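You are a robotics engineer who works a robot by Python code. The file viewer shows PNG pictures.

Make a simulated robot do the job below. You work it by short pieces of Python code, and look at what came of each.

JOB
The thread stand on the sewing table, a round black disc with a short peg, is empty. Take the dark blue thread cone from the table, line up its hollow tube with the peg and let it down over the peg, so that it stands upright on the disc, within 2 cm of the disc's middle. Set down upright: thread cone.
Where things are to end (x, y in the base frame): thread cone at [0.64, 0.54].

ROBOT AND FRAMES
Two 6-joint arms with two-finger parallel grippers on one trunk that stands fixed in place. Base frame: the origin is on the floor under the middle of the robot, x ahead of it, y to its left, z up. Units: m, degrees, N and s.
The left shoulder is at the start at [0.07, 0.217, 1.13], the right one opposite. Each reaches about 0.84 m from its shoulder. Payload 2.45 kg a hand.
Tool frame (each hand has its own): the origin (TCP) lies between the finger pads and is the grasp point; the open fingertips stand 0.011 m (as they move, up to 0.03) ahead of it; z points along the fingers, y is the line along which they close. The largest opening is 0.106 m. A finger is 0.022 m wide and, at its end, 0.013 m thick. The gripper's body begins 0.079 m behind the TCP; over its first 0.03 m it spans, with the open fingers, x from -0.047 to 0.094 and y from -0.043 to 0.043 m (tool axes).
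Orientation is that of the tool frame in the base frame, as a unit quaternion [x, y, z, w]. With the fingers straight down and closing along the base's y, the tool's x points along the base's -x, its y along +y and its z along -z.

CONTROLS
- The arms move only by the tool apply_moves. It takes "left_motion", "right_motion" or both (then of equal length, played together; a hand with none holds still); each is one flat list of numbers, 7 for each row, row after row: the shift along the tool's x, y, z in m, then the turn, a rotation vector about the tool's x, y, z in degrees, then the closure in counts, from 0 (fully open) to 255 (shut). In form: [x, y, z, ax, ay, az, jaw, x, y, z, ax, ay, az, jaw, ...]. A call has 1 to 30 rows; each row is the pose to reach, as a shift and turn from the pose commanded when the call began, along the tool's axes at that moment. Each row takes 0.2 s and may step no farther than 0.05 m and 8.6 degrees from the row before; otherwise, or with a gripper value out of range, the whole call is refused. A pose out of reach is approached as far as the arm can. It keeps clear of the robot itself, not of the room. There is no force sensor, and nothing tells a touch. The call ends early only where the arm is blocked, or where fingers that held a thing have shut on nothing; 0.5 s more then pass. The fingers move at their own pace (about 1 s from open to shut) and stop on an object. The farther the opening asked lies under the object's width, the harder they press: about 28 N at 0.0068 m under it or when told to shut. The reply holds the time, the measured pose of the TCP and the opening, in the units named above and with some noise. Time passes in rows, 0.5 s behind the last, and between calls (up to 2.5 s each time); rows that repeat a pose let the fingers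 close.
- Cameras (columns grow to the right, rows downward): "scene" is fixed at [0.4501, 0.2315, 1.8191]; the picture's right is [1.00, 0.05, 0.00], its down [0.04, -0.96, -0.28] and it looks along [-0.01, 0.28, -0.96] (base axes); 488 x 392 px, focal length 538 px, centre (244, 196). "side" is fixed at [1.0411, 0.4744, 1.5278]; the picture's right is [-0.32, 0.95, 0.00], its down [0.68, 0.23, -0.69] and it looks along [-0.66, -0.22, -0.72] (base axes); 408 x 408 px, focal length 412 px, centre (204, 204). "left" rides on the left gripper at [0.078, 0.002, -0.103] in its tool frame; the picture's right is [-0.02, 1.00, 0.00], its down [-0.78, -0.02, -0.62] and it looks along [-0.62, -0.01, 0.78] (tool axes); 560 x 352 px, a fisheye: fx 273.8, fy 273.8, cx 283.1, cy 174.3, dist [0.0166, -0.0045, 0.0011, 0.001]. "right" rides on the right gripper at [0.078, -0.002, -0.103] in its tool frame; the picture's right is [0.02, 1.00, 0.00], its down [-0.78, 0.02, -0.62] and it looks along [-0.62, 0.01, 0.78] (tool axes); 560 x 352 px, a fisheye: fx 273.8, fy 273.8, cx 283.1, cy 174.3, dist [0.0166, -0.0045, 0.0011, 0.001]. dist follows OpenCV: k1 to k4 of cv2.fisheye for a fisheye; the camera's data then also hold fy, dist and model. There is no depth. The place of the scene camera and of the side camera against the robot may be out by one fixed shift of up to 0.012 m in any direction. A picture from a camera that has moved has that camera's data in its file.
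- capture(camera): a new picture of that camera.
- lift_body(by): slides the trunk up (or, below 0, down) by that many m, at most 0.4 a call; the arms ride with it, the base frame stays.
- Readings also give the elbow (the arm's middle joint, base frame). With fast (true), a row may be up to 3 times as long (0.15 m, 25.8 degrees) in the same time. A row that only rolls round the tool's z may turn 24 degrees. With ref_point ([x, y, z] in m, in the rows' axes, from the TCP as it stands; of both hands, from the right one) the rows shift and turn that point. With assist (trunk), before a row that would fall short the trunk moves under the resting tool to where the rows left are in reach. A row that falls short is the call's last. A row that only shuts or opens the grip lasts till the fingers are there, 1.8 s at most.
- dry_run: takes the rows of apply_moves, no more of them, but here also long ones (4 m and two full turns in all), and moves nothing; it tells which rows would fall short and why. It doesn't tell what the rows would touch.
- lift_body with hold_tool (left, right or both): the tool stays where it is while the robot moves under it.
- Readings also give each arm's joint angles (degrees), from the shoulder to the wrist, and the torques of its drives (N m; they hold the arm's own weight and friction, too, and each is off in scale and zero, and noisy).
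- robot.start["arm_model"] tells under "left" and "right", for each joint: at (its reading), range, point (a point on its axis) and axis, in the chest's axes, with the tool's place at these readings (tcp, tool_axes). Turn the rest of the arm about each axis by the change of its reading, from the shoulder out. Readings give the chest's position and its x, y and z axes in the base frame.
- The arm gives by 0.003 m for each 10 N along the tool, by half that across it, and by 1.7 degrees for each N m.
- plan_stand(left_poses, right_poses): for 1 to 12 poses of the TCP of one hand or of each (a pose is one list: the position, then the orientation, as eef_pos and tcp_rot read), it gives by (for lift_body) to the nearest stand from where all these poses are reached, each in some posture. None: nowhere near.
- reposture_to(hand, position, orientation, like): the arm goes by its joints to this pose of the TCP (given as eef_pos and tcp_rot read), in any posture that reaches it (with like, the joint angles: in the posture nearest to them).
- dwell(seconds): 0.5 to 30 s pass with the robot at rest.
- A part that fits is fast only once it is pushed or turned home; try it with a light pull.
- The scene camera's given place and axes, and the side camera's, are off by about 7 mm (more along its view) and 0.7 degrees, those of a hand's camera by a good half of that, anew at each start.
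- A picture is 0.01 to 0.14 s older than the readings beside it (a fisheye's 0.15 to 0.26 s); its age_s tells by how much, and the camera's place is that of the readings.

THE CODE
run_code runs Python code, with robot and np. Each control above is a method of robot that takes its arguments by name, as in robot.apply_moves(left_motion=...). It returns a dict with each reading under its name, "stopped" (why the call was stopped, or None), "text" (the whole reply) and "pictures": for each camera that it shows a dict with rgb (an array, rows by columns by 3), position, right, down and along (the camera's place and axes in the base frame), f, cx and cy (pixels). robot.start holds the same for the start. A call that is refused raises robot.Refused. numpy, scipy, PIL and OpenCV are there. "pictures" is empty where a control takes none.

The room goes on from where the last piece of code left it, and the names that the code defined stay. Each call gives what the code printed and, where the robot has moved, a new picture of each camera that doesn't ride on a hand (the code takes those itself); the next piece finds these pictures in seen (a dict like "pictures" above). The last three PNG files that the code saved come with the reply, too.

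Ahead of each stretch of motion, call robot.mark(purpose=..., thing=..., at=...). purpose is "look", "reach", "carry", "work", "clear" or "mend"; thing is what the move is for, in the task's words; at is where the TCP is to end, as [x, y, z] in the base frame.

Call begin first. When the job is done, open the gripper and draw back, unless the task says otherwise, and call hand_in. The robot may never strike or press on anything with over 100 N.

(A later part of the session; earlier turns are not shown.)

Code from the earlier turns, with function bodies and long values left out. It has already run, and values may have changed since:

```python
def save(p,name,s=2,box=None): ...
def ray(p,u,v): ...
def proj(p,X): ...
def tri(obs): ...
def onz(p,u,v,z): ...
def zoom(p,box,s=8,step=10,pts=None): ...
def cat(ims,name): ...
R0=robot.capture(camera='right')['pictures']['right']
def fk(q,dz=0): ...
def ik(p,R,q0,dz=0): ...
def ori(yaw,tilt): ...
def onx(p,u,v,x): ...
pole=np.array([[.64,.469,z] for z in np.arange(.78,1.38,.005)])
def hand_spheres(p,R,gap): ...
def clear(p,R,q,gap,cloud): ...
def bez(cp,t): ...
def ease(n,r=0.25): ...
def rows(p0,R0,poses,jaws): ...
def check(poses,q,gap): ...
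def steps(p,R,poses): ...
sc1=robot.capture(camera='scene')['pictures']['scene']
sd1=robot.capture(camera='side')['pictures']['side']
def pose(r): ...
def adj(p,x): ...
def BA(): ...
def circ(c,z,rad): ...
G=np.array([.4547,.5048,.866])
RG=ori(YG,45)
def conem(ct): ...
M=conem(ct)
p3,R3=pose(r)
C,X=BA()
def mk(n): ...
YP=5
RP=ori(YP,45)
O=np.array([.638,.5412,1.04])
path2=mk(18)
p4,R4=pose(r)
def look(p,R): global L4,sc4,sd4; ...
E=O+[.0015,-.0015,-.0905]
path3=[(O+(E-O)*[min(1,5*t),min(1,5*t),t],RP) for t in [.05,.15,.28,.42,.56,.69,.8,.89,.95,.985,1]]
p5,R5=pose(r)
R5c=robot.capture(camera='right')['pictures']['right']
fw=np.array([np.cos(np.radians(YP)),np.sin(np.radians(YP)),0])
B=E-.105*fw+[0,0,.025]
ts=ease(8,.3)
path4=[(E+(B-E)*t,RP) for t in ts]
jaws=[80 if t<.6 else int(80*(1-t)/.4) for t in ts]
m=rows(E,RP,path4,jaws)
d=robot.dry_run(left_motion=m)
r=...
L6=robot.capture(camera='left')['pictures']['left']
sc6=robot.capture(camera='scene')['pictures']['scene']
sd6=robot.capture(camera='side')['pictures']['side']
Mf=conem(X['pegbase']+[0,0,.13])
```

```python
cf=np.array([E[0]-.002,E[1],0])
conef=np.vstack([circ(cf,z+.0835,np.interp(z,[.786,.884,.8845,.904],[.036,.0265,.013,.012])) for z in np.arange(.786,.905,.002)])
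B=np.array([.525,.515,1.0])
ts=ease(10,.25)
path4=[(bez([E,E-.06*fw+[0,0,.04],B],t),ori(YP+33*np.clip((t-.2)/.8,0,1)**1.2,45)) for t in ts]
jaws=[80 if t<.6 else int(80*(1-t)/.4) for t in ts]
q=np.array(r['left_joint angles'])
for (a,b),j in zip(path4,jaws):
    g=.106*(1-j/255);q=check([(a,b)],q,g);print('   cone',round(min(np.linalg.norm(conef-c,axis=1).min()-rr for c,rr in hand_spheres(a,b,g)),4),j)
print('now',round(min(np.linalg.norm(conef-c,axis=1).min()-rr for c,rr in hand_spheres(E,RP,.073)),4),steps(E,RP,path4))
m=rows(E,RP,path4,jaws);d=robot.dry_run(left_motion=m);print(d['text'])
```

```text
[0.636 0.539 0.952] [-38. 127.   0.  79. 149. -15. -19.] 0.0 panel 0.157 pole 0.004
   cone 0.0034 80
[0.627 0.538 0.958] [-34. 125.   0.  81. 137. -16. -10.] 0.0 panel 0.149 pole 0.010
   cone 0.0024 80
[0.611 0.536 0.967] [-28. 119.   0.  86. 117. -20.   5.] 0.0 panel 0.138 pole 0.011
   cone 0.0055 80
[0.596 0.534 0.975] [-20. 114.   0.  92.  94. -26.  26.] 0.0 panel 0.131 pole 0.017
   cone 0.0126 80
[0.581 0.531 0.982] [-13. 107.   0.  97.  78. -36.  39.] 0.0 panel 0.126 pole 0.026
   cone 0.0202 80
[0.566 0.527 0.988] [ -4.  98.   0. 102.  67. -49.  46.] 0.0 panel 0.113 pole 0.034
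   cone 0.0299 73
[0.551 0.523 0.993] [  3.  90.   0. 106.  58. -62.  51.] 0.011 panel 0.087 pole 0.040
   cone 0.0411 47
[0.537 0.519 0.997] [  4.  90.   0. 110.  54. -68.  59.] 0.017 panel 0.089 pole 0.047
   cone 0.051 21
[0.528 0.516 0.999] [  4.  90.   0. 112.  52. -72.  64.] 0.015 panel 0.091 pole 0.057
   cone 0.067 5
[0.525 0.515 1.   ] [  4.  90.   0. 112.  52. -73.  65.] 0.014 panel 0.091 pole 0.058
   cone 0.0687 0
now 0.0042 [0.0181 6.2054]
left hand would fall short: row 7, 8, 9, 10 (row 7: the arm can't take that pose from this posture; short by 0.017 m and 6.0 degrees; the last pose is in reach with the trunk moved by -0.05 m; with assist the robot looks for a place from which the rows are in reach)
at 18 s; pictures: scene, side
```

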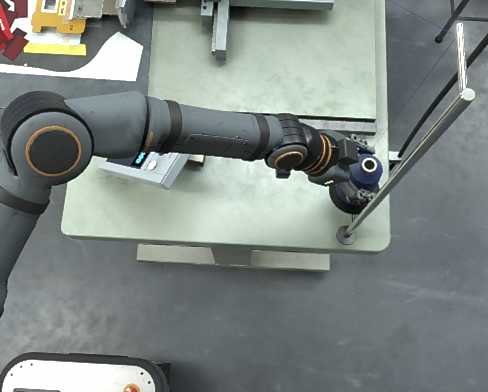

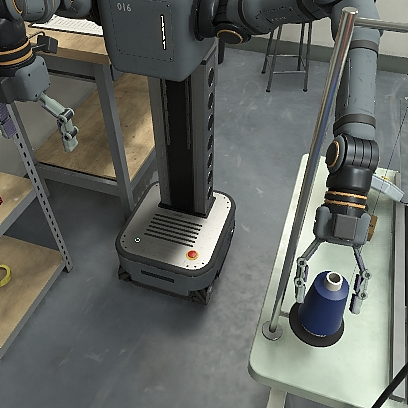

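```python
B=np.array([.525,.512,1.02])
ts=ease(12,.25)
path4=[]
for t in ts:
    s=np.clip((t-.15)/.85,0,1)**1.1
    path4.append((bez([E,E-.05*fw+[0,0,.055],B],t),ori(YP+41*s,45-8*s)))
jaws=[80 if t<.6 else int(80*(1-t)/.4) for t in ts]
q=np.array(r['left_joint angles']);cl=[];j2=[];pl=[]
for (a,b),j in zip(path4,jaws):
    g=.106*(1-j/255);q=check([(a,b)],q,g);j2.append(q[1]);pl.append(clear(a,b,q,g,pole)-.007)
    cl.append(min(np.linalg.norm(conef-c,axis=1).min()-rr for c,rr in hand_spheres(a,b,g)))
print(np.array(cl),steps(E,RP,path4))
m=rows(E,RP,path4,jaws);d=robot.dry_run(left_motion=m);print(d['text'])
if 'every row' in d['text'] and min(cl)>.002 and min(pl)>.003 and min(j2)>103:
    robot.mark(purpose='clear',thing='dark blue thread cone',at=list(map(float,B)))
    r=robot.apply_moves(left_motion=m);print(r['text'])
    L6=robot.capture(camera='left')['pictures']['left'];sc6=robot.capture(camera='scene')['pictures']['scene'];sd6=robot.capture(camera='side')['pictures']['side']
    save(L6,'left.png',2.5)
    cat([zoom(sc6,(300,115,420,245),7,pts=proj(adj(sc1,C[0]),Mf)),zoom(sd6,(265,235,385,365),7,pts=proj(adj(sd1,C[1]),Mf))],'a.png')
```

```text
[0.638 0.54  0.952] [-39. 128.   0.  78. 150. -15. -20.] 0.0 panel 0.158 pole 0.004
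[0.632 0.539 0.957] [-36. 126.   0.  80. 143. -16. -14.] 0.0 panel 0.154 pole 0.007
[0.622 0.538 0.967] [-31. 123.   0.  83. 129. -18.  -3.] 0.0 panel 0.147 pole 0.010
[0.611 0.536 0.977] [-26. 121.   0.  87. 108. -22.  19.] 0.0 panel 0.145 pole 0.011
[0.599 0.533 0.986] [-22. 120.   0.  91.  95. -28.  34.] 0.0 panel 0.144 pole 0.015
[0.586 0.531 0.995] [-18. 119.   0.  95.  87. -34.  45.] 0.0 panel 0.145 pole 0.021
[0.573 0.527 1.002] [-15. 118.   0.  98.  82. -40.  53.] 0.0 panel 0.147 pole 0.027
[0.56  0.524 1.008] [-13. 119.   0. 101.  80. -46.  61.] 0.0 panel 0.149 pole 0.032
[0.546 0.519 1.014] [-11. 120.   0. 103.  79. -51.  68.] 0.0 panel 0.152 pole 0.038
[0.535 0.515 1.017] [-11. 121.   0. 105.  80. -55.  73.] 0.0 panel 0.156 pole 0.048
[0.527 0.513 1.019] [-10. 122.   0. 106.  80. -57.  76.] 0.0 panel 0.149 pole 0.051
[0.525 0.512 1.02 ] [-10. 122.   0. 106.  81. -58.  77.] 0.0 panel 0.147 pole 0.053
[0.0039 0.003  0.0032 0.0064 0.0107 0.0182 0.0275 0.0382 0.0482 0.0674 0.0717 0.0731] [0.0158 5.8265]
every row is in reach
t: 21.1
left_eef_pos: [0.5252, 0.514, 1.0218]
left_tcp_rot: [-0.372, 0.872, 0.124, 0.294]
left_finger_gap: 0.1044
left_joint angles: [-8.1, 120.5, 0.0, 107.1, 79.0, -59.8, 77.3]
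left_joint torques: [10.32, 10.52, 0.15, -3.58, -0.8, 0.3, -0.1]
left_elbow: [0.118, 0.477, 1.2747]
right_eef_pos: [0.6052, 0.0348, 1.1149]
right_tcp_rot: [0.0, 1.0, 0.0, -0.002]
right_finger_gap: 0.1063
right_joint angles: [109.4, -23.5, 0.0, 2.8, 8.3, -110.4, 25.2]
right_joint torques: [20.52, 4.38, 0.52, 7.71, 0.3, -0.11, 0.05]
right_elbow: [0.322, -0.0994, 1.2485]
left joints allow a turn about the tool's z of: [250.0, -90.0]
trunk travel left (down, up): [-0.603, 0.337]
chest position: [0.0047, 0.0023, 1.1302]
chest axes: [[1.0, 0.0, -0.0031], [0.0, 1.0, -0.0022], [0.0031, 0.0022, 1.0]]
at 21 s; pictures: scene, side, left.png, a.png
```

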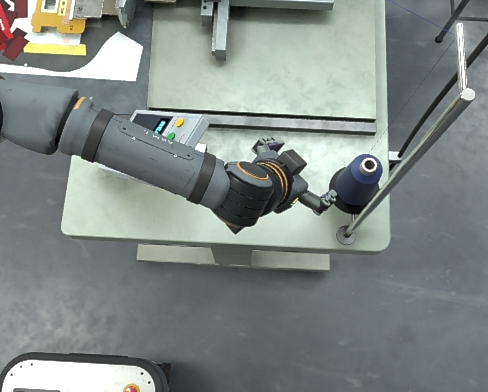

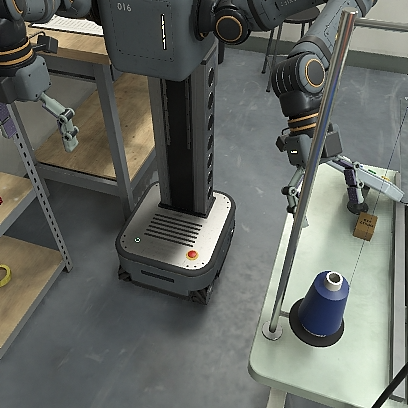

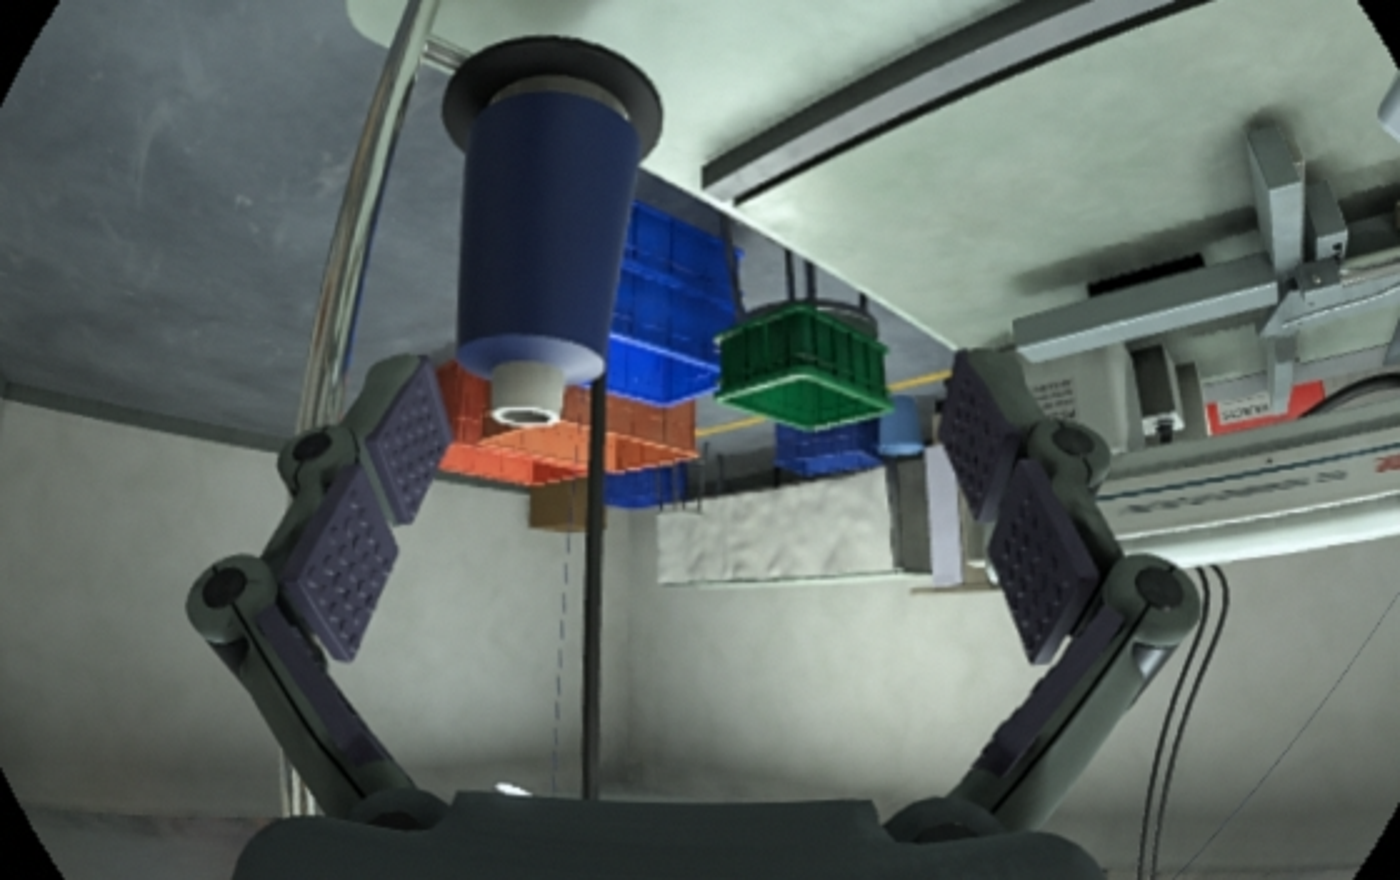

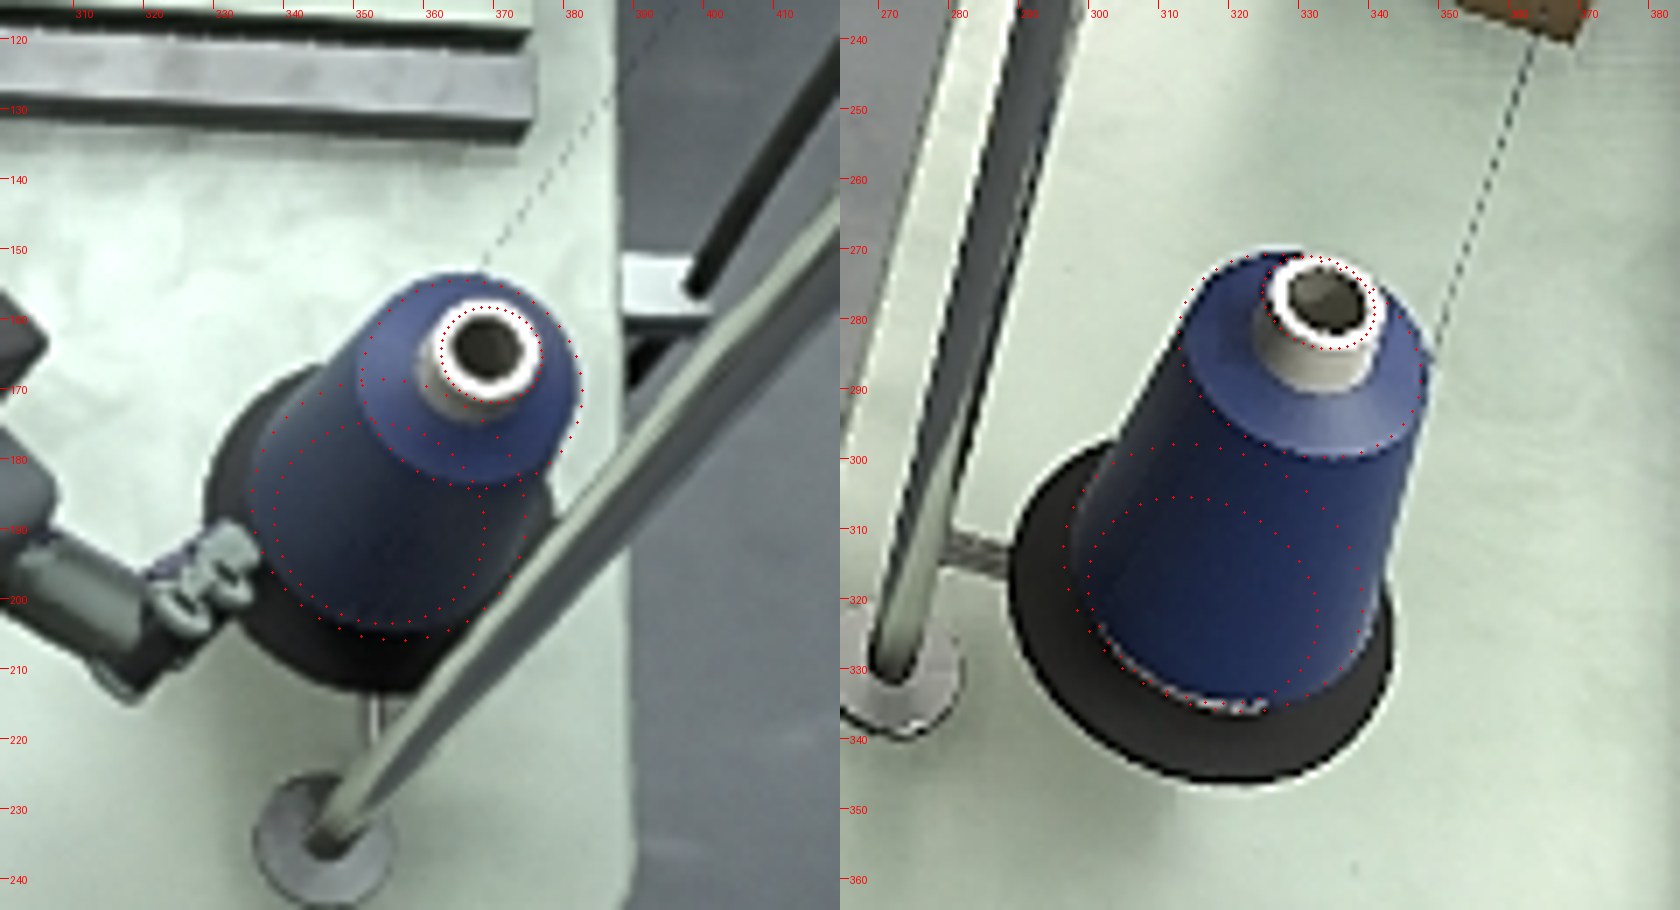

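Request:
hand_in()

```text
Handed in.
```

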